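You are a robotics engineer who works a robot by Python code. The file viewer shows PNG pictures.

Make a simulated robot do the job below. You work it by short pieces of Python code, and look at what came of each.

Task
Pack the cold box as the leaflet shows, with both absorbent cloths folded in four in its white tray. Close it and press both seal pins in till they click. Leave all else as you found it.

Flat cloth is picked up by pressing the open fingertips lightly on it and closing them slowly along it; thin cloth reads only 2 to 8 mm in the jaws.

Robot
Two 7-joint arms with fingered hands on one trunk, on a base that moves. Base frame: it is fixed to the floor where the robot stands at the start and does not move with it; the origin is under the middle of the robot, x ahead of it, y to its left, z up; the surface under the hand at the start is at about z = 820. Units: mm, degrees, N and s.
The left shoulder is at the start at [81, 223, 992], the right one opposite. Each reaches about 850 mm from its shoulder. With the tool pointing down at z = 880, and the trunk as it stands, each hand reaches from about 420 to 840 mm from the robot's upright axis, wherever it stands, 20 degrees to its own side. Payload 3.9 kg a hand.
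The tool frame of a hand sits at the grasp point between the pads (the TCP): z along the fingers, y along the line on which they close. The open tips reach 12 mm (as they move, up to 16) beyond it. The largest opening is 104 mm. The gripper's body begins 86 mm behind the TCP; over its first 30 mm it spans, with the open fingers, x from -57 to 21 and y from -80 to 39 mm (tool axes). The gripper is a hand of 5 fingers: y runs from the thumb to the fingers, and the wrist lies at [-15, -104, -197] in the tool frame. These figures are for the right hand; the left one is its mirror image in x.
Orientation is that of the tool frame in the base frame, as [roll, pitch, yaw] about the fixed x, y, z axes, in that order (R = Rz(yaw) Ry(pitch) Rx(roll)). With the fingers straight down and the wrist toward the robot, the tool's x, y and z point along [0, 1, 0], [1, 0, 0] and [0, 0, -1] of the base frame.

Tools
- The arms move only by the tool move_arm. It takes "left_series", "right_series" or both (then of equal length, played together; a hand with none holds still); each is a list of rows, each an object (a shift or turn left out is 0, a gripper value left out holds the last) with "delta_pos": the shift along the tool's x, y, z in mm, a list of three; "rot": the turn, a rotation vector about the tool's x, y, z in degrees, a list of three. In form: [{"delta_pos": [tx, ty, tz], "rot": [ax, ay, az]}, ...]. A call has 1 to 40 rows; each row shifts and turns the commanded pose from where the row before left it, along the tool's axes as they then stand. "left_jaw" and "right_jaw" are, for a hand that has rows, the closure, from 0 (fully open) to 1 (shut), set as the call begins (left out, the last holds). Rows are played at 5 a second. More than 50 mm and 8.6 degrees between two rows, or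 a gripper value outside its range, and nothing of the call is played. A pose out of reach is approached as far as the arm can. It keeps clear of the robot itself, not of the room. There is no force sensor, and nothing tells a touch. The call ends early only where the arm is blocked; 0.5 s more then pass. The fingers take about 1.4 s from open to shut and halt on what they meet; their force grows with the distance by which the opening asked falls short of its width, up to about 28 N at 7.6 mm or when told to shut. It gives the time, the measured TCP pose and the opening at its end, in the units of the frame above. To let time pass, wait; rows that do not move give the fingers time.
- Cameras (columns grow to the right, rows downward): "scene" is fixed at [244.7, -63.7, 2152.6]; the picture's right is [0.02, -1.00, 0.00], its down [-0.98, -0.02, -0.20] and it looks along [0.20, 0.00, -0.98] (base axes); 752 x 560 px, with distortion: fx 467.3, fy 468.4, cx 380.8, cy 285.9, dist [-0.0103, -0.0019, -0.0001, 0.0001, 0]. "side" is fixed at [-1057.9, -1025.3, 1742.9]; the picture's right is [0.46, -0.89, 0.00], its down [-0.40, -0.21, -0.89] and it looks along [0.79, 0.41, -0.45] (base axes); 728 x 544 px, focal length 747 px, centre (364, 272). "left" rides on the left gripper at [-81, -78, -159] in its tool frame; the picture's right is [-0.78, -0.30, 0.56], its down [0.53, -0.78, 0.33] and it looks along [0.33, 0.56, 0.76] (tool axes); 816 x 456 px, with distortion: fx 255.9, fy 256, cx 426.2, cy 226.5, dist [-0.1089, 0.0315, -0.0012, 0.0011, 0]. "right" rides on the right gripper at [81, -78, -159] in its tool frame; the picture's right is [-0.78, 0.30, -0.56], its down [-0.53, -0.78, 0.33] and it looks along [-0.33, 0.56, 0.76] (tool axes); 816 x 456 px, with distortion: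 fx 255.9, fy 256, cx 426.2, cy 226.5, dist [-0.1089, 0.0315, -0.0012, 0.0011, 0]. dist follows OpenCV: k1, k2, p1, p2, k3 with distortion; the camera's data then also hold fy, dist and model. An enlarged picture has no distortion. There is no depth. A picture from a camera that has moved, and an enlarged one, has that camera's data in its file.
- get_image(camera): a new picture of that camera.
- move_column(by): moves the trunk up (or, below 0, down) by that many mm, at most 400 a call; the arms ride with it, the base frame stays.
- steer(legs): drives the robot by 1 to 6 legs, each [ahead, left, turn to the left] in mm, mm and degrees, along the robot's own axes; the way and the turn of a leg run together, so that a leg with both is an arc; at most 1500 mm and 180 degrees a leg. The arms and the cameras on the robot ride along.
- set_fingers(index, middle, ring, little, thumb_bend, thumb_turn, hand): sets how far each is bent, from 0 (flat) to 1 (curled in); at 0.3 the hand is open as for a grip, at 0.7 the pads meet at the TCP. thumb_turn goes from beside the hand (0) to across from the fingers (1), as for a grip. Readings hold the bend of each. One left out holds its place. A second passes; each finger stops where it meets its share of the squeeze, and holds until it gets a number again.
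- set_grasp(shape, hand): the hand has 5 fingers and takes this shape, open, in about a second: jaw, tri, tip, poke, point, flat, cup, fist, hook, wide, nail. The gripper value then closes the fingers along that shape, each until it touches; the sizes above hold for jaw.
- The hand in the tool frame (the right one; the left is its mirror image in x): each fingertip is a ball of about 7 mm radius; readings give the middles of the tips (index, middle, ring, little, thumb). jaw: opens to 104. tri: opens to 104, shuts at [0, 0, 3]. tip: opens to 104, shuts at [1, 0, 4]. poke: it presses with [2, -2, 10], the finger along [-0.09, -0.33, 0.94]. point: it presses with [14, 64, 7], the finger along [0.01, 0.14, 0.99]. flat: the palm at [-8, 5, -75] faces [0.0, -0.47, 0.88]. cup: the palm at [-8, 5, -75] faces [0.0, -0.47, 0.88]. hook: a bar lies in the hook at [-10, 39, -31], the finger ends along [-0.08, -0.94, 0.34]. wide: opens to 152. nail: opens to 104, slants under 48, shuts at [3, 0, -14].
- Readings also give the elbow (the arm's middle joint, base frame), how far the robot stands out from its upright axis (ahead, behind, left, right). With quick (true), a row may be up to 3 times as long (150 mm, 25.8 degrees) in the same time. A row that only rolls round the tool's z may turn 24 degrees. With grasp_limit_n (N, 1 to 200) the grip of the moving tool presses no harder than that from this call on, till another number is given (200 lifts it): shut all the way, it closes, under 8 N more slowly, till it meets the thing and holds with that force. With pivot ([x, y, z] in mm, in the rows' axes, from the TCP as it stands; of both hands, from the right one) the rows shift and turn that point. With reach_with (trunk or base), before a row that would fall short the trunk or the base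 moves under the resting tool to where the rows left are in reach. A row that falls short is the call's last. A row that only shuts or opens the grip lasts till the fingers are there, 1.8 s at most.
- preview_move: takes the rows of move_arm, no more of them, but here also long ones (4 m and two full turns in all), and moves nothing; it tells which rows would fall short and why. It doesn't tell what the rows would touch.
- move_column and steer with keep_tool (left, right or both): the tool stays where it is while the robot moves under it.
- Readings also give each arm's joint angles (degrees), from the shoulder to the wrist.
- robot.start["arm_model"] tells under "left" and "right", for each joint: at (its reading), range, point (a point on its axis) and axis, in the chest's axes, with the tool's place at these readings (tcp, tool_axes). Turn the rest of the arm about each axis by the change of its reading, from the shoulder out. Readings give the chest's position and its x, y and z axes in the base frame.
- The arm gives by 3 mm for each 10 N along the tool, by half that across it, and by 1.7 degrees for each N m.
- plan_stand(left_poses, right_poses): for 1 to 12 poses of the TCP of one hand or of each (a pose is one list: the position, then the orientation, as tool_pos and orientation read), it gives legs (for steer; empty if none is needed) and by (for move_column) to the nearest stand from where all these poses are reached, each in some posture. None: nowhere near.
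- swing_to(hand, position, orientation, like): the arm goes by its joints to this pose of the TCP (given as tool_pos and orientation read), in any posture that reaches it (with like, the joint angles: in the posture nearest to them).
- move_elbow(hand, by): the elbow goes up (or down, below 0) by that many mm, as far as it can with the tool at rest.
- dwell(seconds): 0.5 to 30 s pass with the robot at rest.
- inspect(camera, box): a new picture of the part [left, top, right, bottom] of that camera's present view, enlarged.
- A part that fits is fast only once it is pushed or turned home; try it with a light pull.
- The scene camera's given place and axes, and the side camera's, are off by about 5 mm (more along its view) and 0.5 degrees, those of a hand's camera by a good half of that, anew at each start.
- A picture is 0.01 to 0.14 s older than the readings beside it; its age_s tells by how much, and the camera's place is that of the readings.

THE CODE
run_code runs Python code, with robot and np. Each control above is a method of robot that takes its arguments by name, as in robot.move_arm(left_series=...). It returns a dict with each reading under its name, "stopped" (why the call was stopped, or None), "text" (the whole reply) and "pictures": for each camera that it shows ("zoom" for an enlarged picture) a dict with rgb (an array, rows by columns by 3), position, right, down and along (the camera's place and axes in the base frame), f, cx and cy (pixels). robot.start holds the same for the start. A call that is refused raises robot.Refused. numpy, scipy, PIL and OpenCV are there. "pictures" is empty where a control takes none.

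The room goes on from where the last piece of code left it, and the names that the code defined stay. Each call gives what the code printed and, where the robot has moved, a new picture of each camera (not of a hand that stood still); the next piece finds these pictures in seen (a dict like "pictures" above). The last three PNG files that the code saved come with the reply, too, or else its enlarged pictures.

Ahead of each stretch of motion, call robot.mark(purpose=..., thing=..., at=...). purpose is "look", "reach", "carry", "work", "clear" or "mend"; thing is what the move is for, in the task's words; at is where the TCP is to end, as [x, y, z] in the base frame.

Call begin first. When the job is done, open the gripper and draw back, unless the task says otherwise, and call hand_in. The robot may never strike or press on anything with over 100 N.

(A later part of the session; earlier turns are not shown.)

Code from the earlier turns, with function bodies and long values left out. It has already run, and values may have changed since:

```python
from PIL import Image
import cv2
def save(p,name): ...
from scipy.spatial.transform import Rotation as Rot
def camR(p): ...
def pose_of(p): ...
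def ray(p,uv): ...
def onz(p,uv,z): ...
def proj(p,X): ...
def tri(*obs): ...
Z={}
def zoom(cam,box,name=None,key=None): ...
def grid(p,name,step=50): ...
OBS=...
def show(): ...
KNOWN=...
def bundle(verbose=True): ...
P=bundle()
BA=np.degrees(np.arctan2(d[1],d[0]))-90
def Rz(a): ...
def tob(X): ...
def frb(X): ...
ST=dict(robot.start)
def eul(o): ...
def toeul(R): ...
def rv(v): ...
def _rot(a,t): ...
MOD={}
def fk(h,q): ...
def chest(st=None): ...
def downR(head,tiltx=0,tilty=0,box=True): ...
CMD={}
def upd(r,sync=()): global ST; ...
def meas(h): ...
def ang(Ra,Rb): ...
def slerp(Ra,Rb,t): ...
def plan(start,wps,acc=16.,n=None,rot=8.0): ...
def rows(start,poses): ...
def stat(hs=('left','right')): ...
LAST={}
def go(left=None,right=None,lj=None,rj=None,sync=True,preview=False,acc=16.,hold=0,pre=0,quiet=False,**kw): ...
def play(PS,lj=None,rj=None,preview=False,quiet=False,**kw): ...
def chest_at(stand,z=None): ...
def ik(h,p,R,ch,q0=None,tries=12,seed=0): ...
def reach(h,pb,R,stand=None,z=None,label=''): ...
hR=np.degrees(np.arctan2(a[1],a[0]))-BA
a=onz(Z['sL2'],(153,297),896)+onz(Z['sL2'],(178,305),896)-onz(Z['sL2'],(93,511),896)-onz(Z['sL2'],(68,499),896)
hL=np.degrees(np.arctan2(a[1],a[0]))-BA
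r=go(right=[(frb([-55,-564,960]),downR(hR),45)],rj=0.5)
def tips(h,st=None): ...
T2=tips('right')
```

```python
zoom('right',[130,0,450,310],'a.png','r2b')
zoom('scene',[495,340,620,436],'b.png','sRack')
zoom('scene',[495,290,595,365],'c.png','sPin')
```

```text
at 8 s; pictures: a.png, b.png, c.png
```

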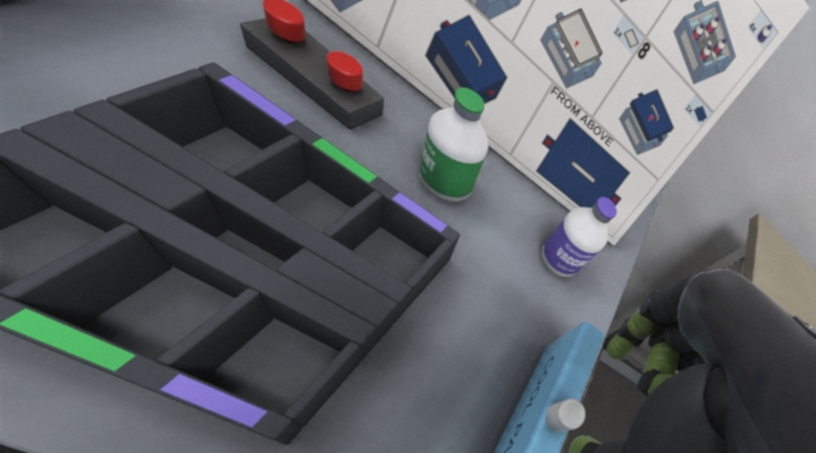

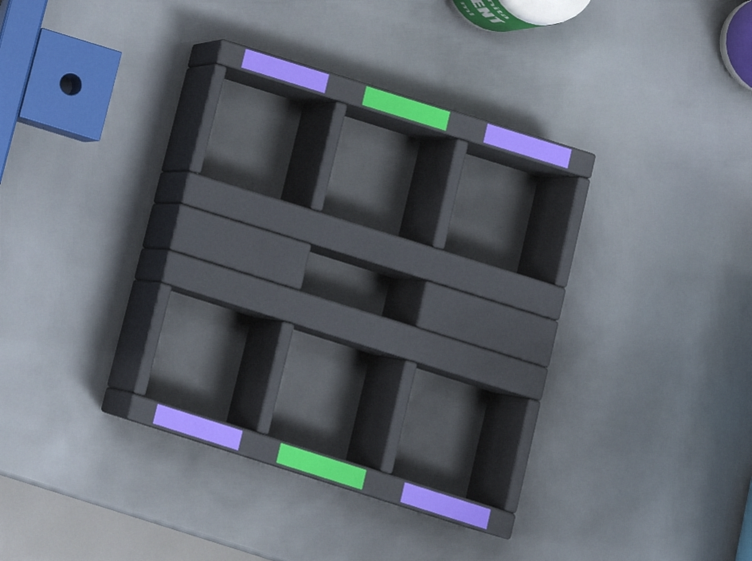

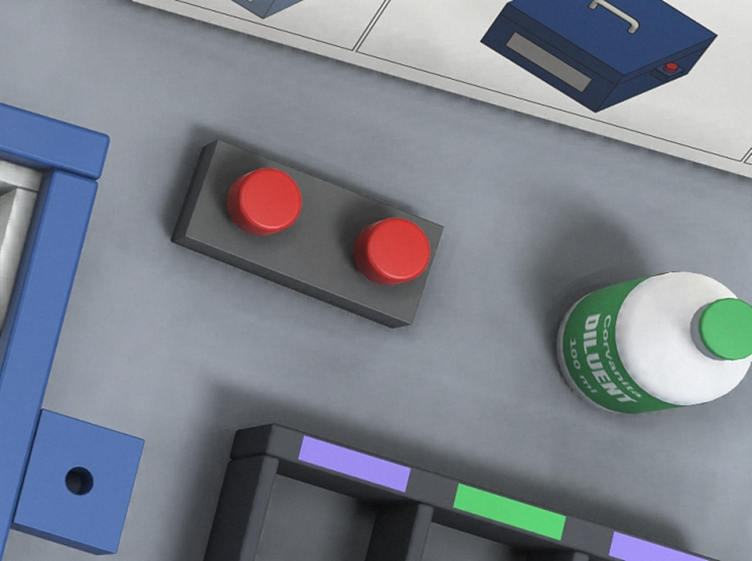

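```python
OBS['packR']+=[('r2a',(387,215.5)),('d2a',(298,445)),('s2a',(226,261))]
OBS['gR']+=[('r2b',(468.5,100)),('dPin',(616,175))]
OBS['pR']+=[('r2b',(605,208))]
OBS['leafBR']+=[('r2b',(613,243))]
OBS['pin2']+=[('r2b',(346,63)),('sPin',(398,249)),('dPin',(350,218))]
OBS['pin1']=[('r2b',(286,11)),('sPin',(271,199)),('dPin',(235.5,160))]
OBS['earR']+=[('sPin',(79,481)),('sRack',(70.5,84))]
OBS['rkG1']=[('r2b',(115,371)),('sRack',(361,489)),('dRack',(256,347))]
OBS['rkG2']=[('r2b',(23,309)),('sRack',(281,442)),('dRack',(195,299))]
OBS['rkP1']=[('r2b',(253,426)),('sRack',(486,529)),('dRack',(370,405))]
OBS['rkP2']=[('r2b',(230,74)),('sRack',(246,48)),('dPin',(155,279)),('sPin',(304,435))]
OBS['rkP3']=[('r2b',(441,233)),('sRack',(567,168)),('dPin',(546,474)),('dRack',(622,235))]
KNOWN['i2']=(T2[0],[('d2a',(366,299)),('s2a',(286,176)),('r2a',(456,119))])
KNOWN['t2']=(T2[4],[('d2a',(253,388)),('s2a',(257,338)),('r2a',(404,266))])
P=bundle()
BC=(P['earL']+P['earR'])/2; d=P['earL']-P['earR']; BA=np.degrees(np.arctan2(d[1],d[0]))-90
print(BC,BA)
for k in P: print(k,P[k],tob(P[k]))
```

```text
[[-0.07  0.6  -0.03  2.55 -1.25 -2.2 ]
 [-0.2   0.08 -0.33 -3.69  0.1   2.67]
 [ 0.2  -0.07  0.12 -2.76  0.18 -6.1 ]
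 [-0.17 -0.01  0.27  1.38 -1.8  -4.72]]
big: [('bFL', 'rbox', [2.6, 0.3]), ('i2', 's2a', [-0.1, -3.1]), ('i2', 'r2a', [-3.2, 0.7]), ('t2', 'd2a', [0.9, -4.7]), ('t2', 's2a', [3.0, 2.4]), ('t2', 'r2a', [0.1, 3.4])]
[ 349.1 -218.1  962.8] -16.103819256877784
earL [395.7 -56.9 962.8] [  0.  167.8 962.8]
earR [ 302.6 -379.4  962.8] [   0.  -167.8  962.8]
bFL [ 502.4 -106.9  961.6] [116.4 149.3 961.6]
bFR [ 419.9 -393.5  961.7] [ 116.7 -148.8  961.7]
bNR [ 196.2 -330.2  958.9] [-115.8 -150.1  958.9]
dLF [ 464.1 -152.8  892.3] [ 92.4  94.6 892.3]
dRF [ 412.5 -336.   882.6] [ 93.6 -95.7 882.6]
dLFb [ 468.1 -152.7  840.8] [ 96.2  95.9 840.8]
gR [ 361.7 -622.1  920.3] [ 124.2 -384.6  920.3]
pR [ 332.7 -754.2  920.7] [ 132.9 -519.6  920.7]
pBack [ 641.8 -850.8  919.3] [ 456.7 -526.7  919.3]
pL1 [835.   56.5 920.8] [390.7 398.6 920.8]
pL2 [673.  112.9 920.9] [219.3 407.9 920.9]
gL [651.4 210.8 921.1] [171.5 496.  921.1]
packL [667.3 567.3 922.4] [ 87.8 842.9 922.4]
packR [ 139.4 -744.7  921.7] [ -55.4 -564.   921.7]
lidFL [848.9 -97.4 871. ] [446.7 254.6 871. ]
lidNL [639.3   2.4 871. ] [217.7 292.4 871. ]
lidFR [ 721.5 -366.3  871.3] [398.9 -39.1 871.3]
lidHR [ 608.6 -334.   826.1] [281.5 -39.3 826.1]
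lidHL [752.4 -30.3 826. ] [335.4 292.4 826. ]
leafTL [ 645.  -458.5 1085.8] [ 351.  -148.9 1085.8]
leafTR [ 533.7 -863.6 1085.2] [ 356.4 -569.  1085.2]
leafBR [ 388.7 -823.2  826.6] [ 205.9 -570.3  826.6]
trayFL [979.8 436.3 860.2] [424.4 803.7 860.2]
trayFR [966.  178.2 860.6] [482.8 551.9 860.6]
trayNL [788.5 448.6 856.2] [237.3 762.4 856.2]
yFR [612.6 230.5 821.6] [128.7 504.1 821.6]
pinkFL [596.4 191.8 822.5] [123.9 462.4 822.5]
rackFR [ 279.  -648.3  865.2] [  52.  -432.7  865.2]
pin2 [ 394.3 -526.6  862.6] [ 129.  -283.9  862.6]
pin1 [ 411.9 -480.2  863.1] [ 133.  -234.3  863.1]
rkG1 [ 126.7 -531.8  865.9] [-126.7 -363.   865.9]
rkG2 [ 146.2 -495.7  866.5] [-117.9 -323.   866.5]
rkP1 [ 110.5 -587.5  866.4] [-126.8 -421.   866.4]
rkP2 [ 324.9 -487.4  865.9] [  51.4 -265.4  865.9]
rkP3 [ 272.3 -634.7  866.2] [  41.8 -421.5  866.2]
at 8 s; pictures: none, as the robot has not moved
```

```python
r=go(right=[([139.6,-745.0,935],downR(hR),20,10),([139.6,-745.0,914],None,12)])
zoom('right',[330,190,510,370],'a.png','r3a')
zoom('side',[480,330,570,398],'b.png','d3a')
zoom('scene',[615,385,705,452],'c.png','s3a')
T3=tips('right');print(ST['right_fingertips'])
for k in('r3a','d3a','s3a'): print(k,proj(Z[k],T3[[0,4]]).round(1).tolist(),proj(Z[k],P['packR']))
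```

```text
right base [ 139.6 -744.4  913.8] box [ -55.3 -563.7  913.8] ori [-179.7   -0.2   74.4] | off cmd [ 0.   0.6 -0.2] 0.4 deg | w 51.7 tip [0.5, 0.93, 0.95, 0.96, 0.5, 1.0] 
   q [-25.1, 43.5, 76.6, 76.4, 63.6, -84.1, -45.2] elbow(box) [-344.4 -354.3 1027. ]
t 9.5 robot(box) [-394.4  111.6] 16.1 chest [-27.6, -2.9, 1231.2] stopped None
[[0.9, 32.9, 3.9], [-9.3, -3.9, -46.8], [-25.4, -6.9, -54.9], [-35.9, -8.3, -61.6], [0.2, -34.1, 2.7]]
r3a [[436.6, 123.5], [375.6, 310.3]] [[431.1 201.1]]
d3a [[380.2, 332.4], [232.1, 445.4]] [[316. 350.]]
s3a [[254.1, 199.9], [219.4, 414.6]] [[260.1 309.4]]
at 10 s; pictures: scene, right, side, a.png, b.png, c.png
```

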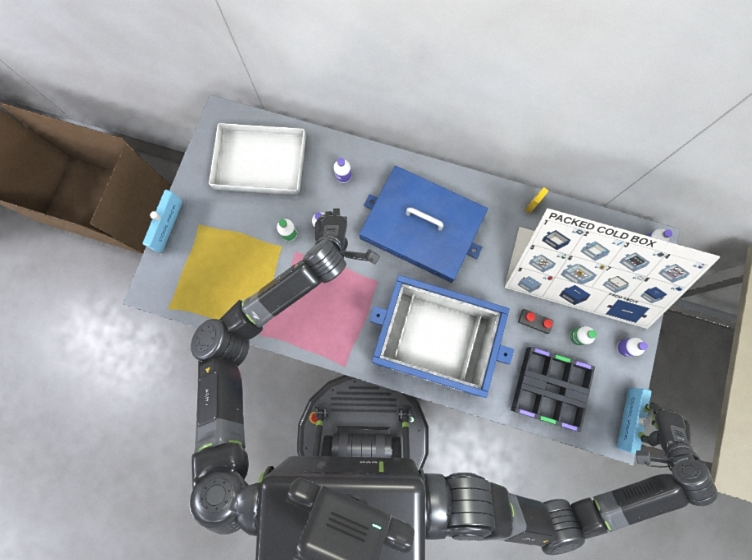

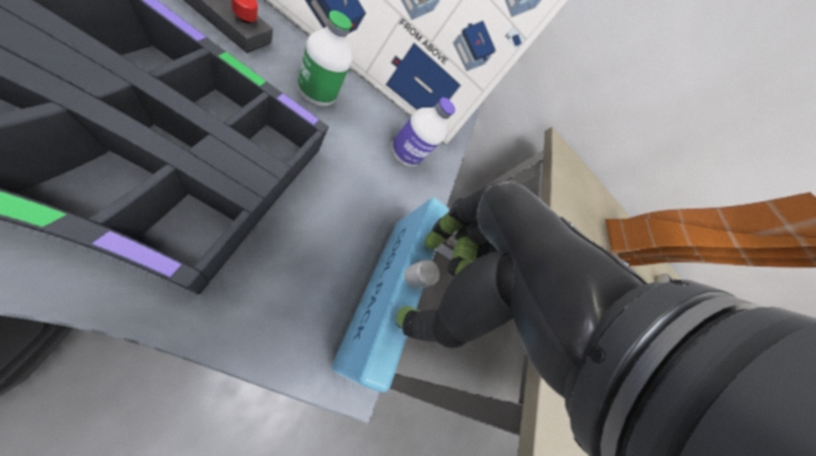

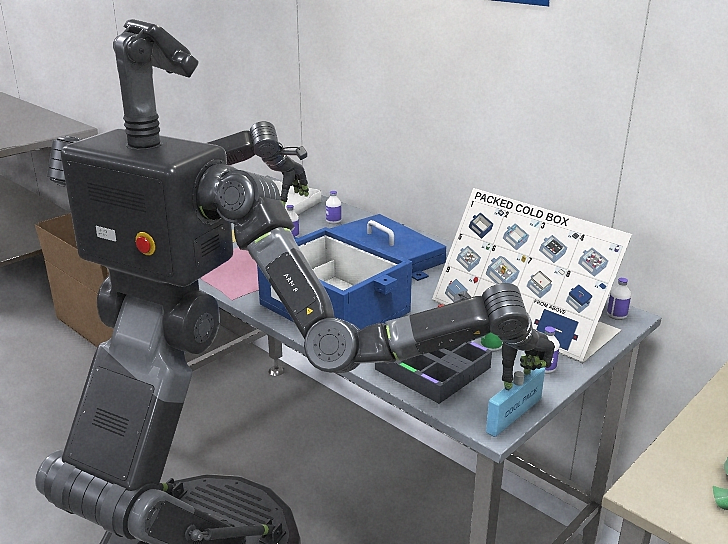

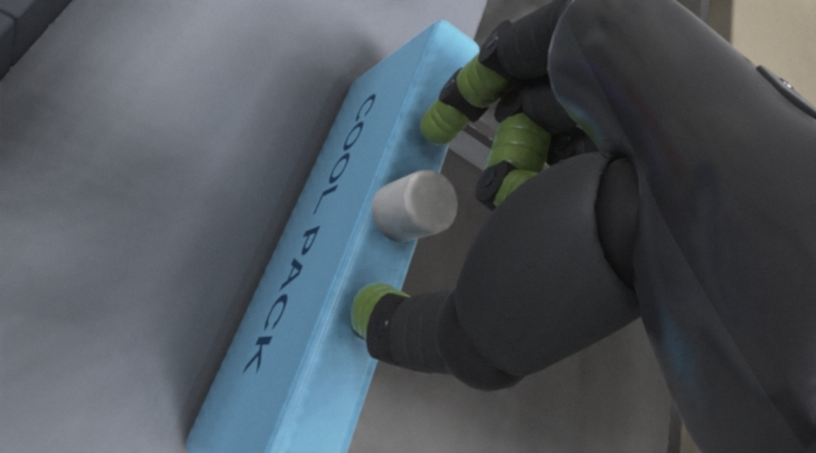

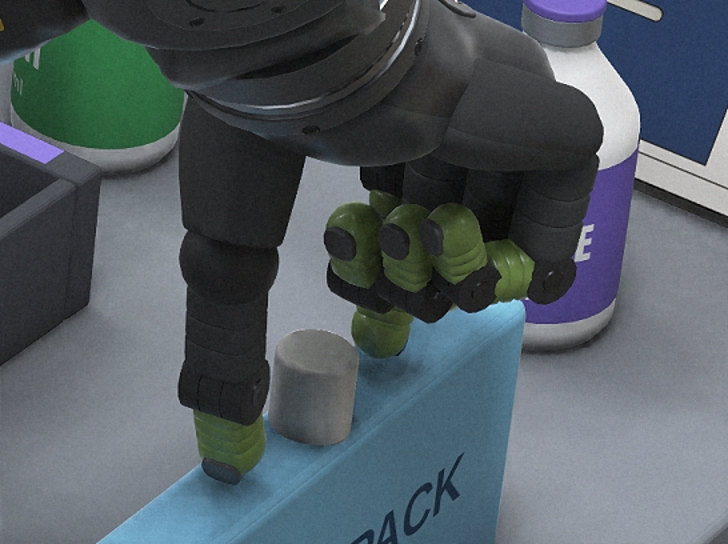

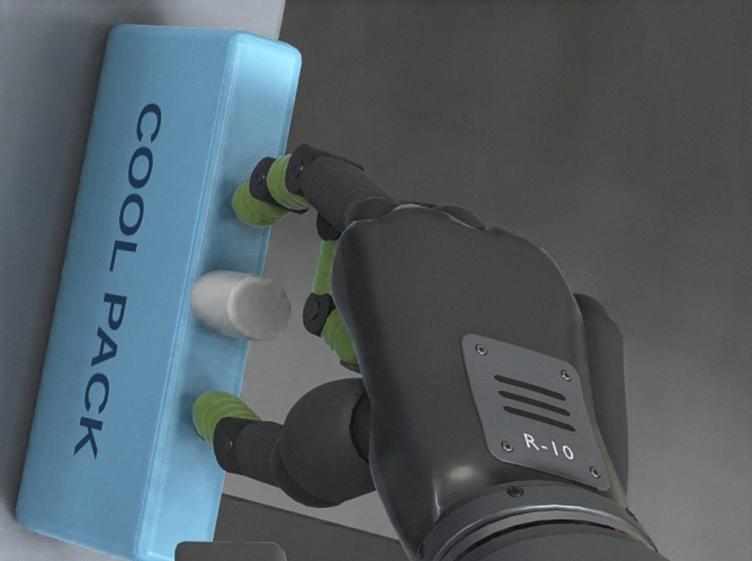

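```python
def grip(h,v,n=1,**kw):
    a={h+'_series':[dict(delta_pos=[0,0,0])]*n,h+'_jaw':float(v)}
    r=upd(robot.move_arm(**a,**kw));LAST['r']=r
    print(h,'w',r[h+'_grip_width'],r[h+'_bend'],r[h+'_fingertips'],'pos',r[h+'_tool_pos'],r['stopped'],'t',r['clock']);return r
r=grip('right',1)
zoom('right',[330,190,510,370],'a.png','r4a')
if 12<r['right_grip_width']<26:
    robot.mark(purpose='carry',thing='right cool pack',at=frb([0,112,934]).round().tolist())
    r=go(right=[(frb([-55,-564,1000]),None,30,50),(frb([-30,-330,1095]),downR(0),48,100),(frb([0,112,1085]),downR(0),48)],acc=12)
    print(r['right_fingertips'])
```

```text
right w 13.2 [0.64, 0.96, 0.98, 0.99, 0.65, 1.0] [[0.8, 14.1, 4.5], [-9.6, -4.2, -52.4], [-25.0, -6.8, -60.4], [-36.0, -6.7, -66.2], [-0.3, -13.6, 2.4]] pos [139.5, -744.3, 913.7] None t 11.9
right base [ 276.7 -399.3 1092.4] box [ -19.3 -194.1 1092.4] ori [-179.6    0.1   74.2] | off cmd [-103.5 -288.8    7.4] 0.5 deg | w 13.2 tip [0.64, 1.0, 1.0, 1.0, 0.64, 1.0] 
   q [-29.4, 66.9, 59.5, 144.0, 70.2, -98.2, 44.9] elbow(box) [-282.3 -407.1 1128. ]
t 14.9 robot(box) [-394.4  111.6] 16.1 chest [-27.0, -2.6, 1230.8] stopped None
[[0.8, 14.1, 4.5], [-8.7, -1.8, -58.8], [-24.8, -4.4, -65.7], [-36.8, -6.4, -70.0], [0.8, -12.5, 2.0]]
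at 15 s; pictures: scene, right, side, a.png
```

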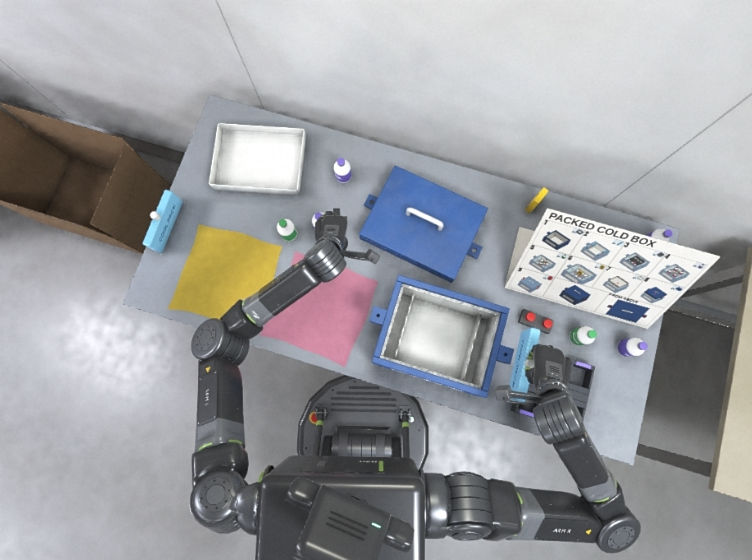

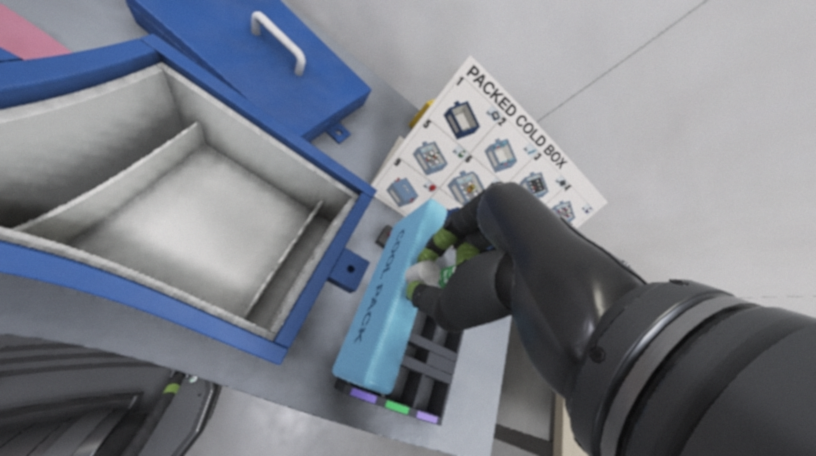

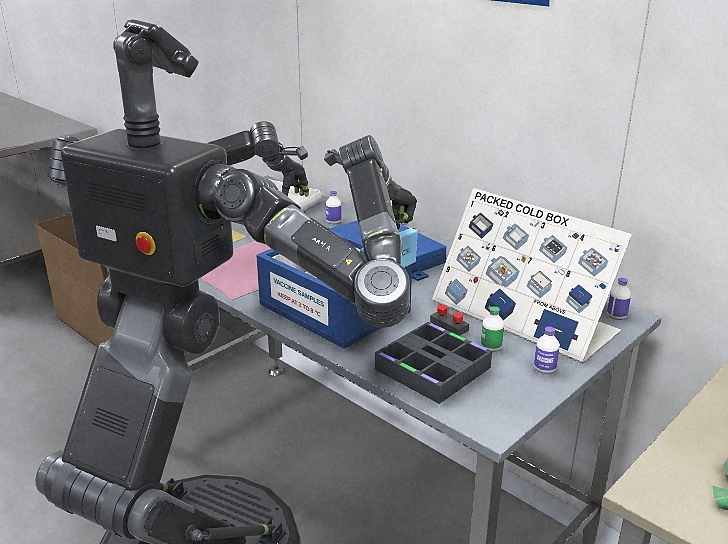

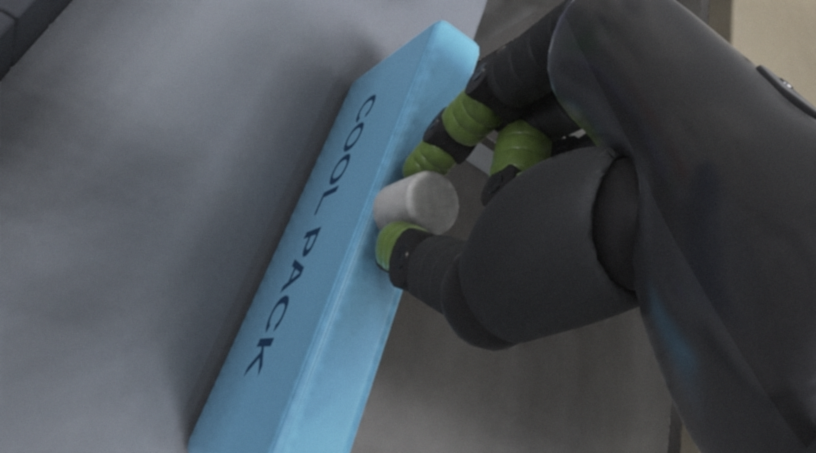

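```python
print(LAST['r']['text'][-600:]); print([k for k in LAST['r']])
def ok(left=None,right=None,acc=16.,sync=True,show=False,**kw):
    W={h:w for h,w in(('left',left),('right',right)) if w is not None}
    S={h:(meas(h) if sync else CMD[h]) for h in W}
    PS={h:(plan(S[h],w,acc) if len(w) else [S[h]]) for h,w in W.items()};n=max(len(p) for p in PS.values())
    PS={h:(plan(S[h],w,acc,n=n) if len(w) else [S[h]]*n) for h,w in W.items()};k=int(np.ceil(n/40))
    t=robot.preview_move(**{h+'_series':rows(S[h],PS[h][::-1][::k][::-1]) for h in PS})['text']
    good='every row is in reach' in t
    if show or not good: print('PREVIEW',n,'rows:',t)
    return good
def mv(left=None,right=None,**kw):
    if not ok(left,right,kw.get('acc',16.),kw.get('sync',True)): raise RuntimeError('out of reach, not moved')
    r=go(left,right,**kw)
    for h,w in(('left',left),('right',right)):
        if w is not None and np.linalg.norm(meas(h)[0]-CMD[h][0])>12: print(r['text'][-500:]);raise RuntimeError('fell short')
    if r['stopped']: raise RuntimeError('stopped')
    return r
w=[(frb([45,-60,1080]),downR(0),45,100),(frb([0,112,1070]),downR(0),40)]
r=mv(right=w,acc=12)
```

```text
, -6.4, -70.0], [0.8, -12.5, 2.0]]
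right_joint angles: [-29.4, 66.9, 59.5, 144.0, 70.2, -98.2, 44.9]
right_elbow: [-35.0, -531.0, 1128.0]
right hand out of reach, approached as far as the arm can: row 12 (row 12: joint 4 at its end (1 is at the shoulder); short by 13.0 mm and 0.0 degrees)
right joints allow a turn about the tool's z of: [0.0, -230.0]
trunk travel left (down, up): [-345.0, 46.0]
robot x, y, heading: [1.2, -1.5, -0.0]
stands out: [660.0, 340.0, 370.0, 610.0]
chest position: [-27.0, -2.6, 1230.8]
chest axes: [[1.0, -0.0001, -0.0093], [0.0001, 1.0, 0.0021], [0.0093, -0.0021, 1.0]]
['stopped', 'text', 'clock', 'left_tool_pos', 'left_orientation', 'left_grip_width', 'left_shape', 'left_bend', 'left_fingertips', 'left_joint angles', 'left_elbow', 'right_tool_pos', 'right_orientation', 'right_grip_width', 'right_shape', 'right_bend', 'right_fingertips', 'right_joint angles', 'right_elbow', 'right hand out of reach, approached as far as the arm can', "right joints allow a turn about the tool's z of", 'trunk travel left (down, up)', 'robot x, y, heading', 'stands out', 'chest position', 'chest axes', 'pictures']
right base [ 380.8 -110.3 1071.4] box [   0.5  112.4 1071.4] ori [179.8  -0.2  73.8] | off cmd [0.6 0.2 1.4] 0.3 deg | w 13.2 tip [0.64, 1.0, 1.0, 1.0, 0.64, 1.0] 
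   q [-63.8, 146.5, 72.3, 132.3, 69.4, -88.4, 115.3] elbow(box) [ -27.9 -184.9 1348. ]
t 18.3 robot(box) [-394.4  111.6] 16.1 chest [-25.0, -0.6, 1230.6] stopped None
at 18 s; pictures: scene, right, side
```

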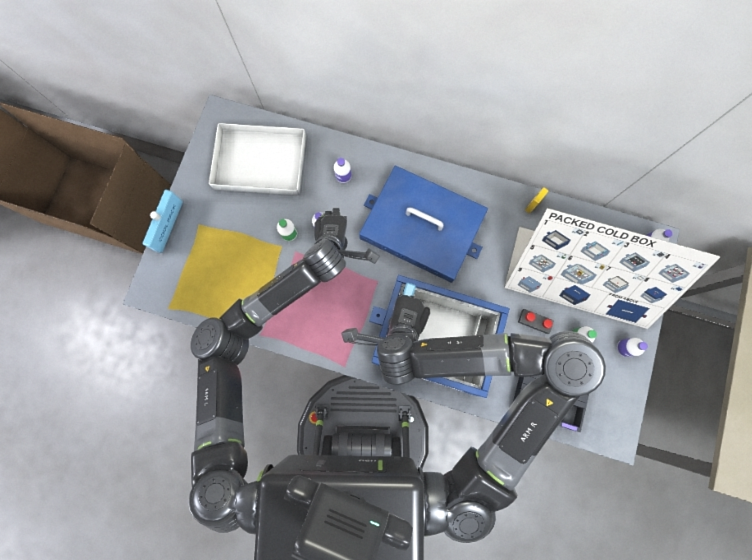

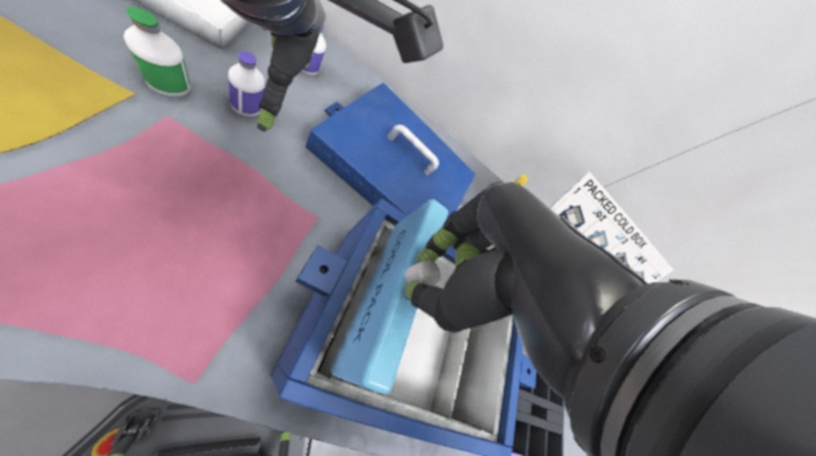

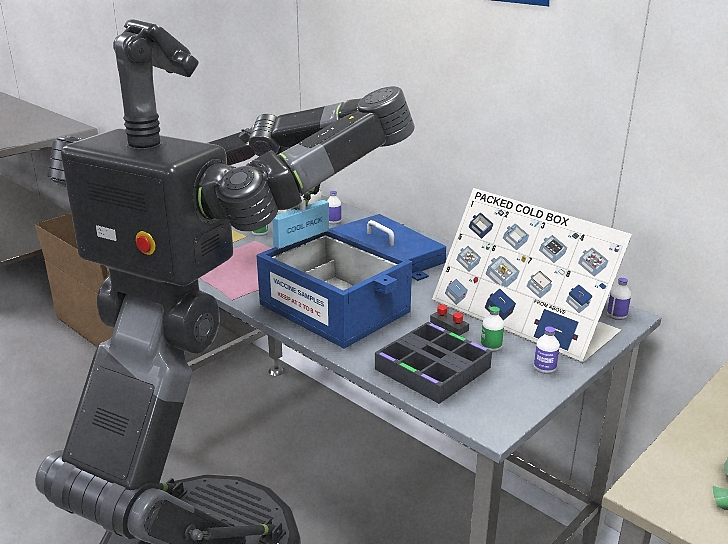

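```python
def overlay(p,segs,name,col=(255,0,0)):
    im=p['rgb'].copy()
    for s in segs:
        c=col
        if isinstance(s,tuple): s,c=s
        s=np.array(s,float)
        if len(s)==1:
            u=proj(p,s)[0]; cv2.drawMarker(im,(int(round(u[0])),int(round(u[1]))),c,cv2.MARKER_CROSS,9,1); continue
        D=np.concatenate([np.linspace(s[i],s[i+1],8) for i in range(len(s)-1)])
        cv2.polylines(im,[np.round(proj(p,D)*16).astype(np.int32)],False,c,1,cv2.LINE_AA,4)
    Image.fromarray(im).save(name)
def rect(x0,x1,y0,y1,z,f=None):
    f=f or frb; return [f([x0,y0,z]),f([x1,y0,z]),f([x1,y1,z]),f([x0,y1,z]),f([x0,y0,z])]
def circ(c,r,f=None):
    f=f or frb; return [f([c[0]+r*np.cos(t),c[1]+r*np.sin(t),c[2]]) for t in np.linspace(0,2*np.pi,25)]
def boxsegs(): return [rect(-116.5,116.5,-149,149,961.5),rect(-94,94,-127,127,949),[frb([0,167.8,962.5])],[frb([0,-167.8,962.5])]]
zoom('right',[250,170,520,440],None,'r5a');zoom('side',[245,185,425,320],None,'d5a');zoom('right',[90,0,500,230],'c.png','r5b')
p,R=meas('right')
def ft(v): return p+R@np.array([v[1]+0.5,v[0],-v[2]])
pk=[(rect(-85,85,-11.5,11.5,-16,ft),(0,255,0)),(rect(-85,85,-11.5,11.5,-92.5,ft),(0,255,0))]
overlay(Z['r5a'],boxsegs()+pk,'a.png');overlay(Z['d5a'],boxsegs()+pk,'b.png')
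```

```text
at 18 s; pictures: c.png, a.png, b.png
```

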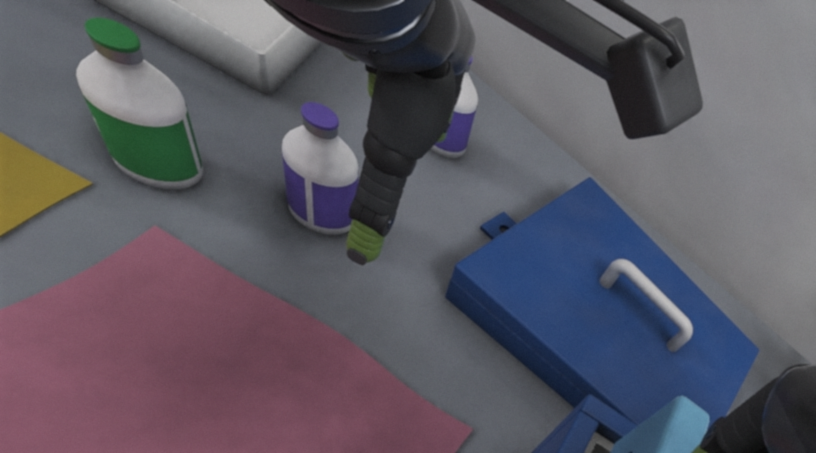

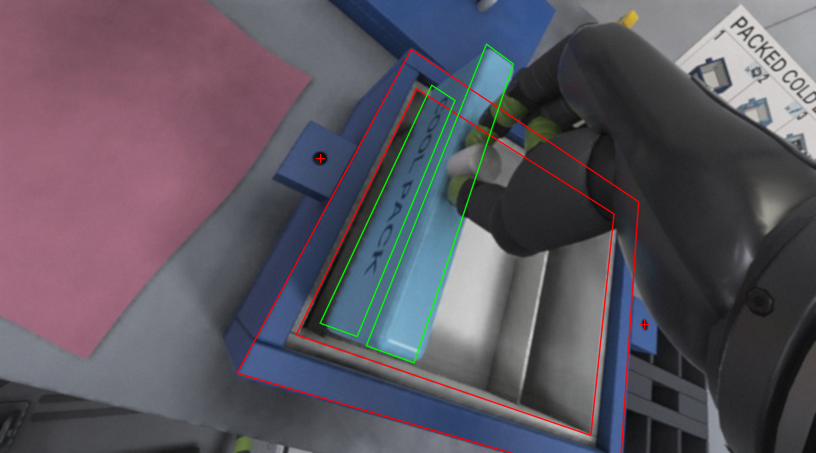

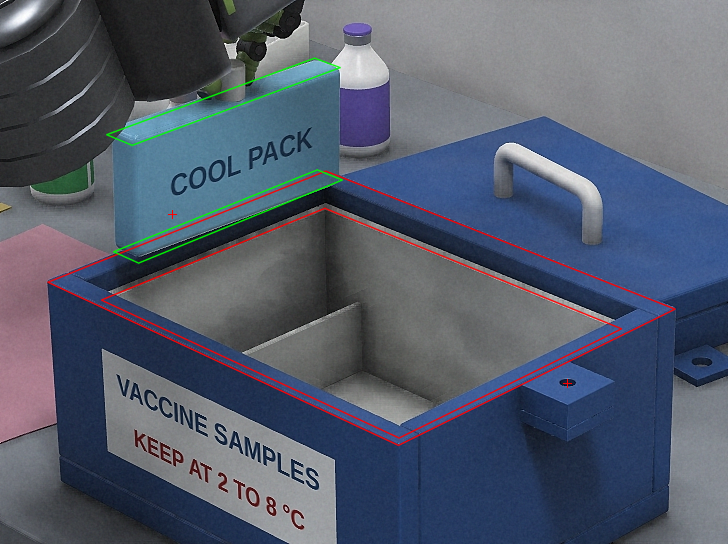

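```python
OBS['gL'].append(('r5b',(112,34)));OBS['pL2'].append(('r5b',(319,115)));OBS['yFR'].append(('r5b',(94,183)));OBS['pinkFL'].append(('r5b',(156,226)))
OBS['lidFL'].append(('r5b',(591,178)));OBS['lidNL'].append(('r5b',(455,265)));OBS['lidFR'].append(('r5b',(760,350)))
OBS['earL'].append(('r5a',(320,158.5)));OBS['earR'].append(('d5a',(567.5,382.5)))
OBS['bNL']=[('sbox',(64,399)),('r5a',(238,374)),('d5a',(48,282))]
w=[(frb([0,111.7,990]),downR(0),25,10),(frb([0,111.7,950]),None,16,10),(frb([0,111.7,933.5]),None,8)]
r=mv(right=w)
zoom('right',[250,170,520,440],'a.png','r6a');zoom('side',[245,185,425,320],'b.png','d6a')
```

```text
PREVIEW 9 rows: right hand would fall short: row 2, 3, 4, 5, 6, 7, 8 (row 2: joint 1, 2 at its end (1 is at the shoulder); short by 9.0 mm and 0.0 degrees; another posture of the arm reaches the last pose; with reach_with the robot looks for a place from which the rows are in reach)
right fingertips at the last pose, as now bent (base frame): [[393.0, -114.0, 929.0], [375.0, -119.0, 992.0], [369.0, -134.0, 999.0], [364.0, -145.0, 1003.0], [367.0, -106.0, 931.0]]
Traceback (most recent call last):
  File "code29", line 7, in <module>
    r=mv(right=w)
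  File "code27", line 13, in mv
    if not ok(left,right,kw.get('acc',16.),kw.get('sync',True)): raise RuntimeError('out of reach, not moved')
                                                                 ^^^^^^^^^^^^^^^^^^^^^^^^^^^^^^^^^^^^^^^^^^^^^
RuntimeError: out of reach, not moved
at 18 s; pictures: scene, side
```

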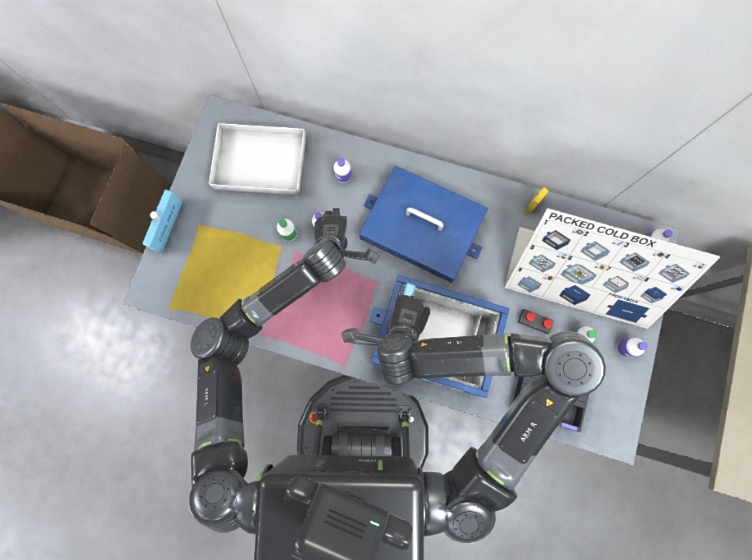

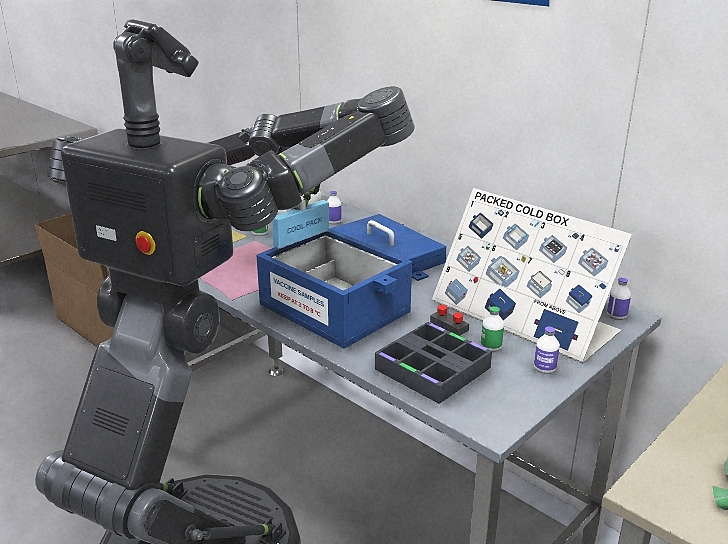

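```python
def track(h,q,poses,ch,lam=10.,kc=0.,wr=200.,W=None,sub=4,start=None):
    "min-norm tracking as a guess of the arm's own posture choice"
    cp,cR=ch;m=MOD[h];lo,hi=m['rng'][:,0],m['rng'][:,1];q=np.array(q,float);out=[]
    W=np.ones(7) if W is None else np.array(W,float)
    p0,R0,_,_=fk(h,q);p0=cp+cR@p0;R0=cR@R0
    for p,R in poses:
        for s in range(1,sub+1):
            pt=cR.T@(p0+(p-p0)*s/sub-cp);Rt=cR.T@slerp(R0,R,s/sub)
            for it in range(6):
                pp,RR,pts,ax=fk(h,q);e=np.concatenate([pt-pp,wr*Rot.from_matrix(Rt@RR.T).as_rotvec()])
                if np.linalg.norm(e)<0.2 and it>0:break
                J=np.vstack([np.cross(ax,pp-pts).T,wr*ax.T])*W
                for _ in range(2):
                    Ji=J.T@np.linalg.inv(J@J.T+lam**2*np.eye(6));dq=np.degrees(Ji@e)*W
                    if kc and it==0: 
                        g=-kc*(q-(lo+hi)/2)/((hi-lo)/2)**2*100;dq+=W*((np.eye(7)-Ji@J)@g)
                    J[:,((q<=lo)&(dq<0))|((q>=hi)&(dq>0))]=0
                q=np.clip(q+dq,lo,hi)
        p0,R0=p,R;pp,RR,pts,ax=fk(h,q)
        out.append((q.copy(),pts@cR.T+cp,np.linalg.norm(cp+cR@pp-p)))
    return out
ch=chest()
cases=[([-6.7,53.0,38.4,136.9,63.8,-100.6,19.5],(np.array([311.1,-395.8,1054.1]),eul([180,0,90])),[([145.3,-744.3,961.5],eul([180,0,74.9]),45)],[-26.3,46.8,79.7,79.4,64.8,-88.5,-41.5]),
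([-25.1,43.5,76.6,76.4,63.6,-84.1,-45.2],(np.array([139.6,-744.4,913.8]),downR(0)),[(frb([-55,-564,1000]),None,30,50),(frb([-30,-330,1095]),downR(0),48,100),([276.7,-399.3,1092.4],downR(0),48)],[-29.4,66.9,59.5,144.0,70.2,-98.2,44.9]),
([-29.4,66.9,59.5,144.0,70.2,-98.2,44.9],(np.array([276.7,-399.3,1092.4]),downR(0)),[(frb([45,-60,1080]),downR(0),45,100),(frb([0,112,1070]),downR(0),40)],[-63.8,146.5,72.3,132.3,69.4,-88.4,115.3])]
for kc in(0,0.5,2):
  for q0,s,w,q1 in cases:
    o=track('right',q0,plan(s,w),ch,kc=kc);print(kc,o[-1][0].round(),np.round(q1),round(o[-1][2],1))
def stand_now():
    x,y,a=ST['robot x, y, heading'];return np.array([*tob([x,y,0])[:2],a-BA])
def equiv(p,R,stand):
    "pose that has now the same place relative to the robot as (p,R) would have from stand"
    s=stand_now();Q=Rz(s[2]-stand[2]);return frb([s[0],s[1],0])+Q@(np.array(p)-frb([stand[0],stand[1],0])),Q@R
s0=stand_now()
for stand in [(-330,200,0),(-350,330,0),(-350,430,0),(-380,430,0),(-380,430,15),(-380,500,0),(-350,350,25)]:
    ps=[equiv(*meas('right'),s0+(np.array(stand)-s0)*t) for t in np.linspace(0,1,16)[1:]]
    ps+=[equiv(frb([0,112,z]),downR(0),stand) for z in np.linspace(1070,933,8)[1:]]
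    t=robot.preview_move(right_series=rows(meas('right'),ps))['text'].split('\n')[0]
    o=track('right',ST['right_joint angles'],ps,ch)
    print(stand,t[:170],o[14][0].round(),o[-1][0].round(),round(o[-1][2],1))
```

```text
0 [-24.  47.  80.  78.  63. -90. -43.] [-26.  47.  80.  79.  65. -88. -42.] 0.0
0 [ -19.   63.   52.  144.   68. -104.   42.] [-29.  67.  60. 144.  70. -98.  45.] 0.1
0 [-61. 147.  69. 132.  70. -85. 116.] [-64. 146.  72. 132.  69. -88. 115.] 0.1
0.5 [-24.  47.  80.  78.  63. -90. -43.] [-26.  47.  80.  79.  65. -88. -42.] 0.0
0.5 [ -16.   62.   50.  144.   67. -105.   41.] [-29.  67.  60. 144.  70. -98.  45.] 0.0
0.5 [-61. 147.  69. 132.  70. -86. 116.] [-64. 146.  72. 132.  69. -88. 115.] 0.0
2 [-24.  47.  80.  78.  63. -90. -43.] [-26.  47.  80.  79.  65. -88. -42.] 0.0
2 [ -10.   59.   47.  144.   66. -109.   39.] [-29.  67.  60. 144.  70. -98.  45.] 0.0
2 [-61. 147.  69. 132.  70. -86. 116.] [-64. 146.  72. 132.  69. -88. 115.] 0.0
(-330, 200, 0) right hand would fall short: row 17, 18, 19, 20, 21, 22 (row 17: joint 1, 2, 4 at its end (1 is at the shoulder); short by 8.0 mm and 0.0 degrees; another posture of the  [-63. 145.  74. 142.  67. -83. 109.] [-66. 147.  44. 140.  37. -62. 123.] 26.5
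(-350, 330, 0) every row is in reach [-59. 113.  67. 143.  64. -75.  80.] [-66. 125.  36. 140.  29. -61. 106.] 0.2
(-350, 430, 0) right hand would fall short: row 8 (row 8: joint 4 at its end (1 is at the shoulder); short by 8.0 mm and 1.0 degrees; another posture of the arm reaches the last pose; w [-56.  91.  65. 138.  68. -72.  53.] [-66.  95.  41. 135.  36. -52.  70.] 0.1
(-380, 430, 0) every row is in reach [-57.  96.  65. 133.  68. -69.  53.] [-66. 101.  42. 130.  39. -50.  72.] 0.1
(-380, 430, 15) right hand would fall short: row 6, 7, 8, 9, 10, 11, 12, 14, 16, 18 (row 6: joint 4 at its end (1 is at the shoulder); short by 20.0 mm and 0.0 degrees; another posture o [-52.  68.  71. 142.  68. -84.  45.] [-59.  64.  43. 139.  39. -62.  51.] 0.1
(-380, 500, 0) every row is in reach [-56.  86.  65. 126.  73. -67.  36.] [-66.  89.  46. 123.  50. -45.  49.] 0.1
(-350, 350, 25) right hand would fall short: row 5, 6, 7, 8, 9, 10, 11, 12, 13, 14, 15, 17 (row 5: joint 4 at its end (1 is at the shoulder); short by 16.0 mm and 0.0 degrees; the last p [-47.  67.  74. 144.  79. -98.  53.] [-66.  59.  45. 144.  39. -64.  59.] 32.2
at 18 s; pictures: scene, side
```

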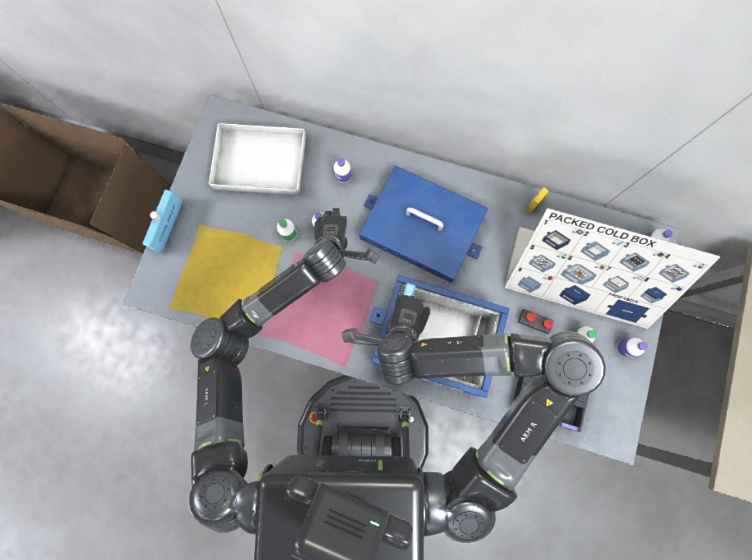

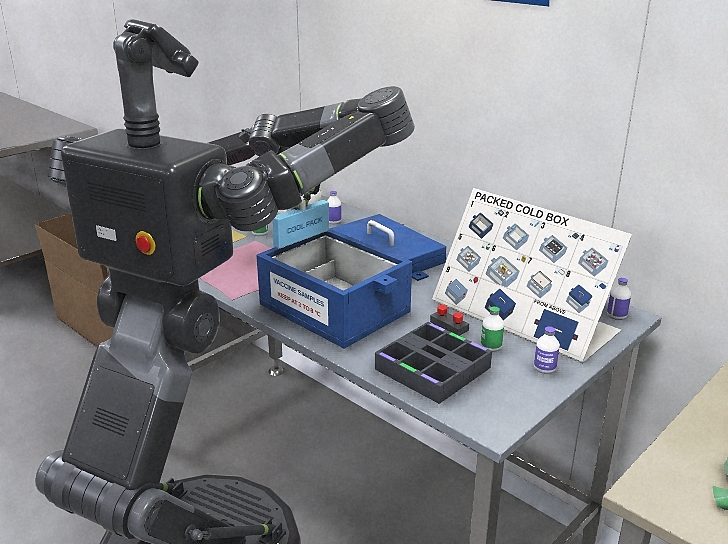

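```python
def leg_to(stand):
    s=stand_now();th=np.radians(stand[2]-s[2]);d=(Rz(-s[2])@np.array([stand[0]-s[0],stand[1]-s[1],0]))[:2]
    V=np.eye(2) if abs(th)<1e-6 else np.array([[np.sin(th),-(1-np.cos(th))],[1-np.cos(th),np.sin(th)]])/th
    v=np.linalg.solve(V,d);return [round(float(v[0]),1),round(float(v[1]),1),round(float(np.degrees(th)),1)]
def drive(stand,**kw):
    L=leg_to(stand);print('leg',L)
    r=upd(robot.steer(legs=[L],**kw),('left','right'));LAST['r']=r
    print({k:v for k,v in r.items() if k not in robot.start and k!='pictures'});stat();return r
robot.mark(purpose='carry',thing='right cool pack',at=frb([0,112,934]).round().tolist())
r=drive((-400,490,0),keep_tool='right')
```

```text
leg [47.6, 376.7, -16.1]
{}
left base [675.1 238.2 983.5] box [186.6 528.9 983.5] ori [-179.9   -0.1   73.9] | off cmd [0. 0. 0.] 0.0 deg | w 103.6 jaw [0.3, 0.3, 0.3, 0.3, 0.3, 0.97] 
   q [65.5, 15.6, -60.8, 82.8, 31.8, -85.1, 53.4] elbow(box) [ -94.3  780.6 1104. ]
right base [ 379.  -116.4 1070.5] box [   0.5  106.  1070.5] ori [-180.    -0.3   73.5] | off cmd [0. 0. 0.] 0.0 deg | w 13.2 tip [0.64, 1.0, 1.0, 1.0, 0.64, 1.0] 
   q [-51.5, 91.3, 59.4, 123.9, 72.4, -65.8, 39.4] elbow(box) [-362.6  -63.9 1238. ]
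t 26.6 robot(box) [-402.9  481.8] -0.1 chest [73.3, 365.2, 1230.4] stopped None
at 27 s; pictures: scene, right, left, side
```

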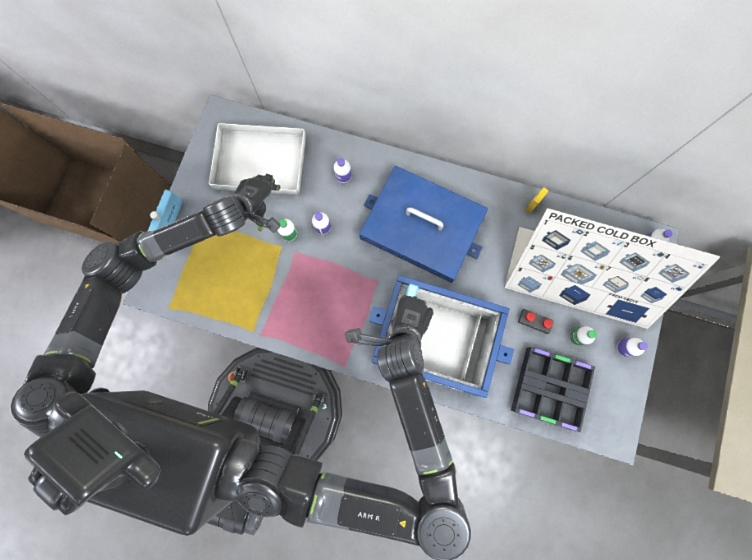

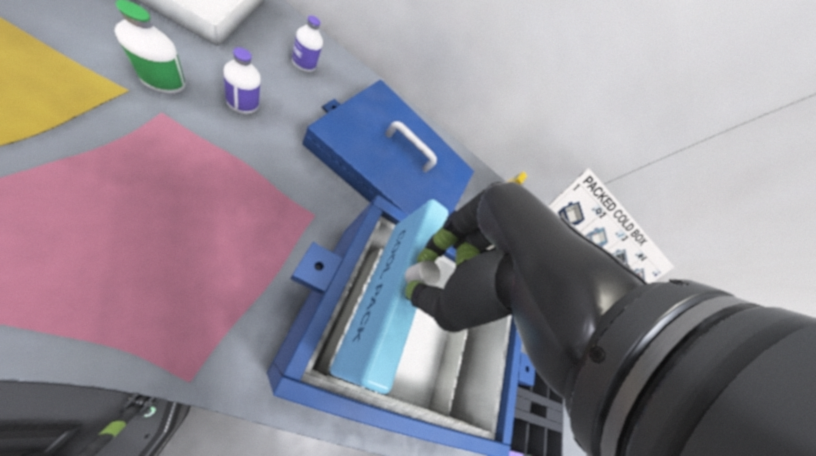

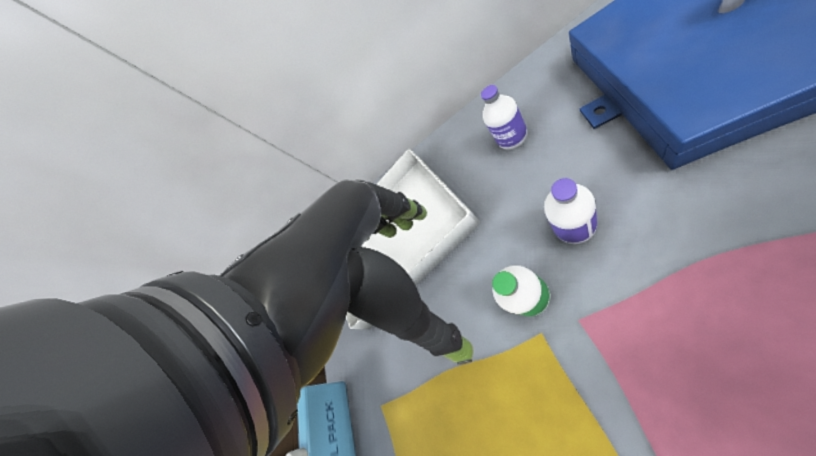

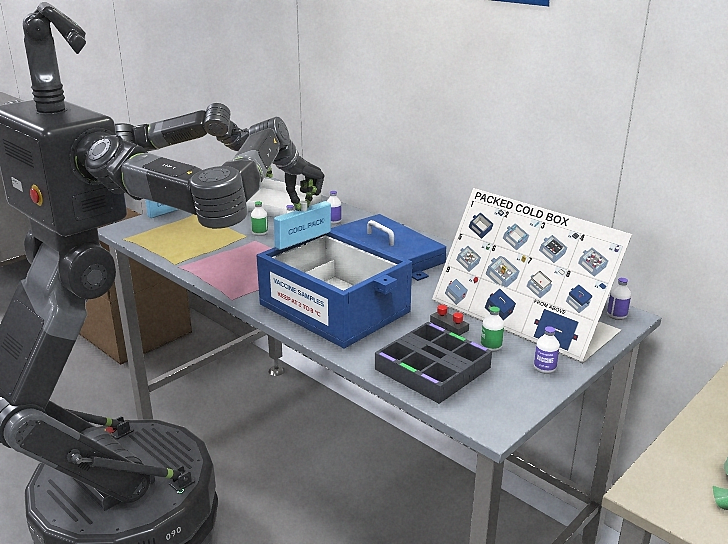

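```python
r=upd(robot.move_elbow(hand='right',by=-130),('right',));stat(['right'])
zoom('right',[250,170,520,440],None,'r7a');zoom('left',[370,60,816,456],'b.png','l7a');zoom('scene',[160,210,400,390],'c.png','sCl3')
p,R=meas('right')
pk=[(rect(-84,84,-11.5,11.5,-16,ft),(0,255,0)),(rect(-84,84,-11.5,11.5,-92.5,ft),(0,255,0))]
overlay(Z['r7a'],boxsegs()+pk,'a.png')
w=[(frb([0,111.7,1030]),downR(0),20,20),(frb([0,111.7,950]),None,20,10),(frb([0,111.7,933.5]),None,8)]
def sim(h,w,q=None,ch=None,start=None,every=0):
    o=track(h,ST[h+'_joint angles'] if q is None else q,plan(start or meas(h),w),ch or chest())
    for i,a in enumerate(o):
        if i==len(o)-1 or (every and i%every==0): print(' sim',h,i,a[0].round(),'elb',tob(a[1][3]).round(),'wr',tob(a[1][5]).round(),'err %.1f'%a[2])
    print('  max err %.1f'%max(a[2] for a in o),'min elbow z %.0f'%min(a[1][3][2] for a in o),'min margin',np.min([np.minimum(a[0]-MOD[h]['rng'][:,0],MOD[h]['rng'][:,1]-a[0]) for a in o],0).round())
    return o
sim('right',w);print(ok(right=w))
```

```text
right base [ 379.2 -116.4 1070.6] box [   0.7  106.1 1070.6] ori [-180.    -0.3   73.5] | off cmd [0. 0. 0.] 0.0 deg | w 13.2 tip [0.64, 1.0, 1.0, 1.0, 0.64, 1.0] 
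   q [-51.5, 91.3, 59.4, 123.9, 72.4, -65.7, 39.4] elbow(box) [-362.6  -63.9 1238. ]
t 27.0 robot(box) [-402.8  481.7] -0.1 chest [73.4, 365.2, 1230.4] stopped None
 sim right 8 [-66.  96.  45. 121.  48. -44.  56.] elb [-340.  -62. 1236.] wr [-104.   97. 1131.] err 0.1
  max err 0.1 min elbow z 1234 min margin [  0.  51.  89.  20.  93.  51. 116.]
True
at 27 s; pictures: scene, side, b.png, c.png, a.png
```

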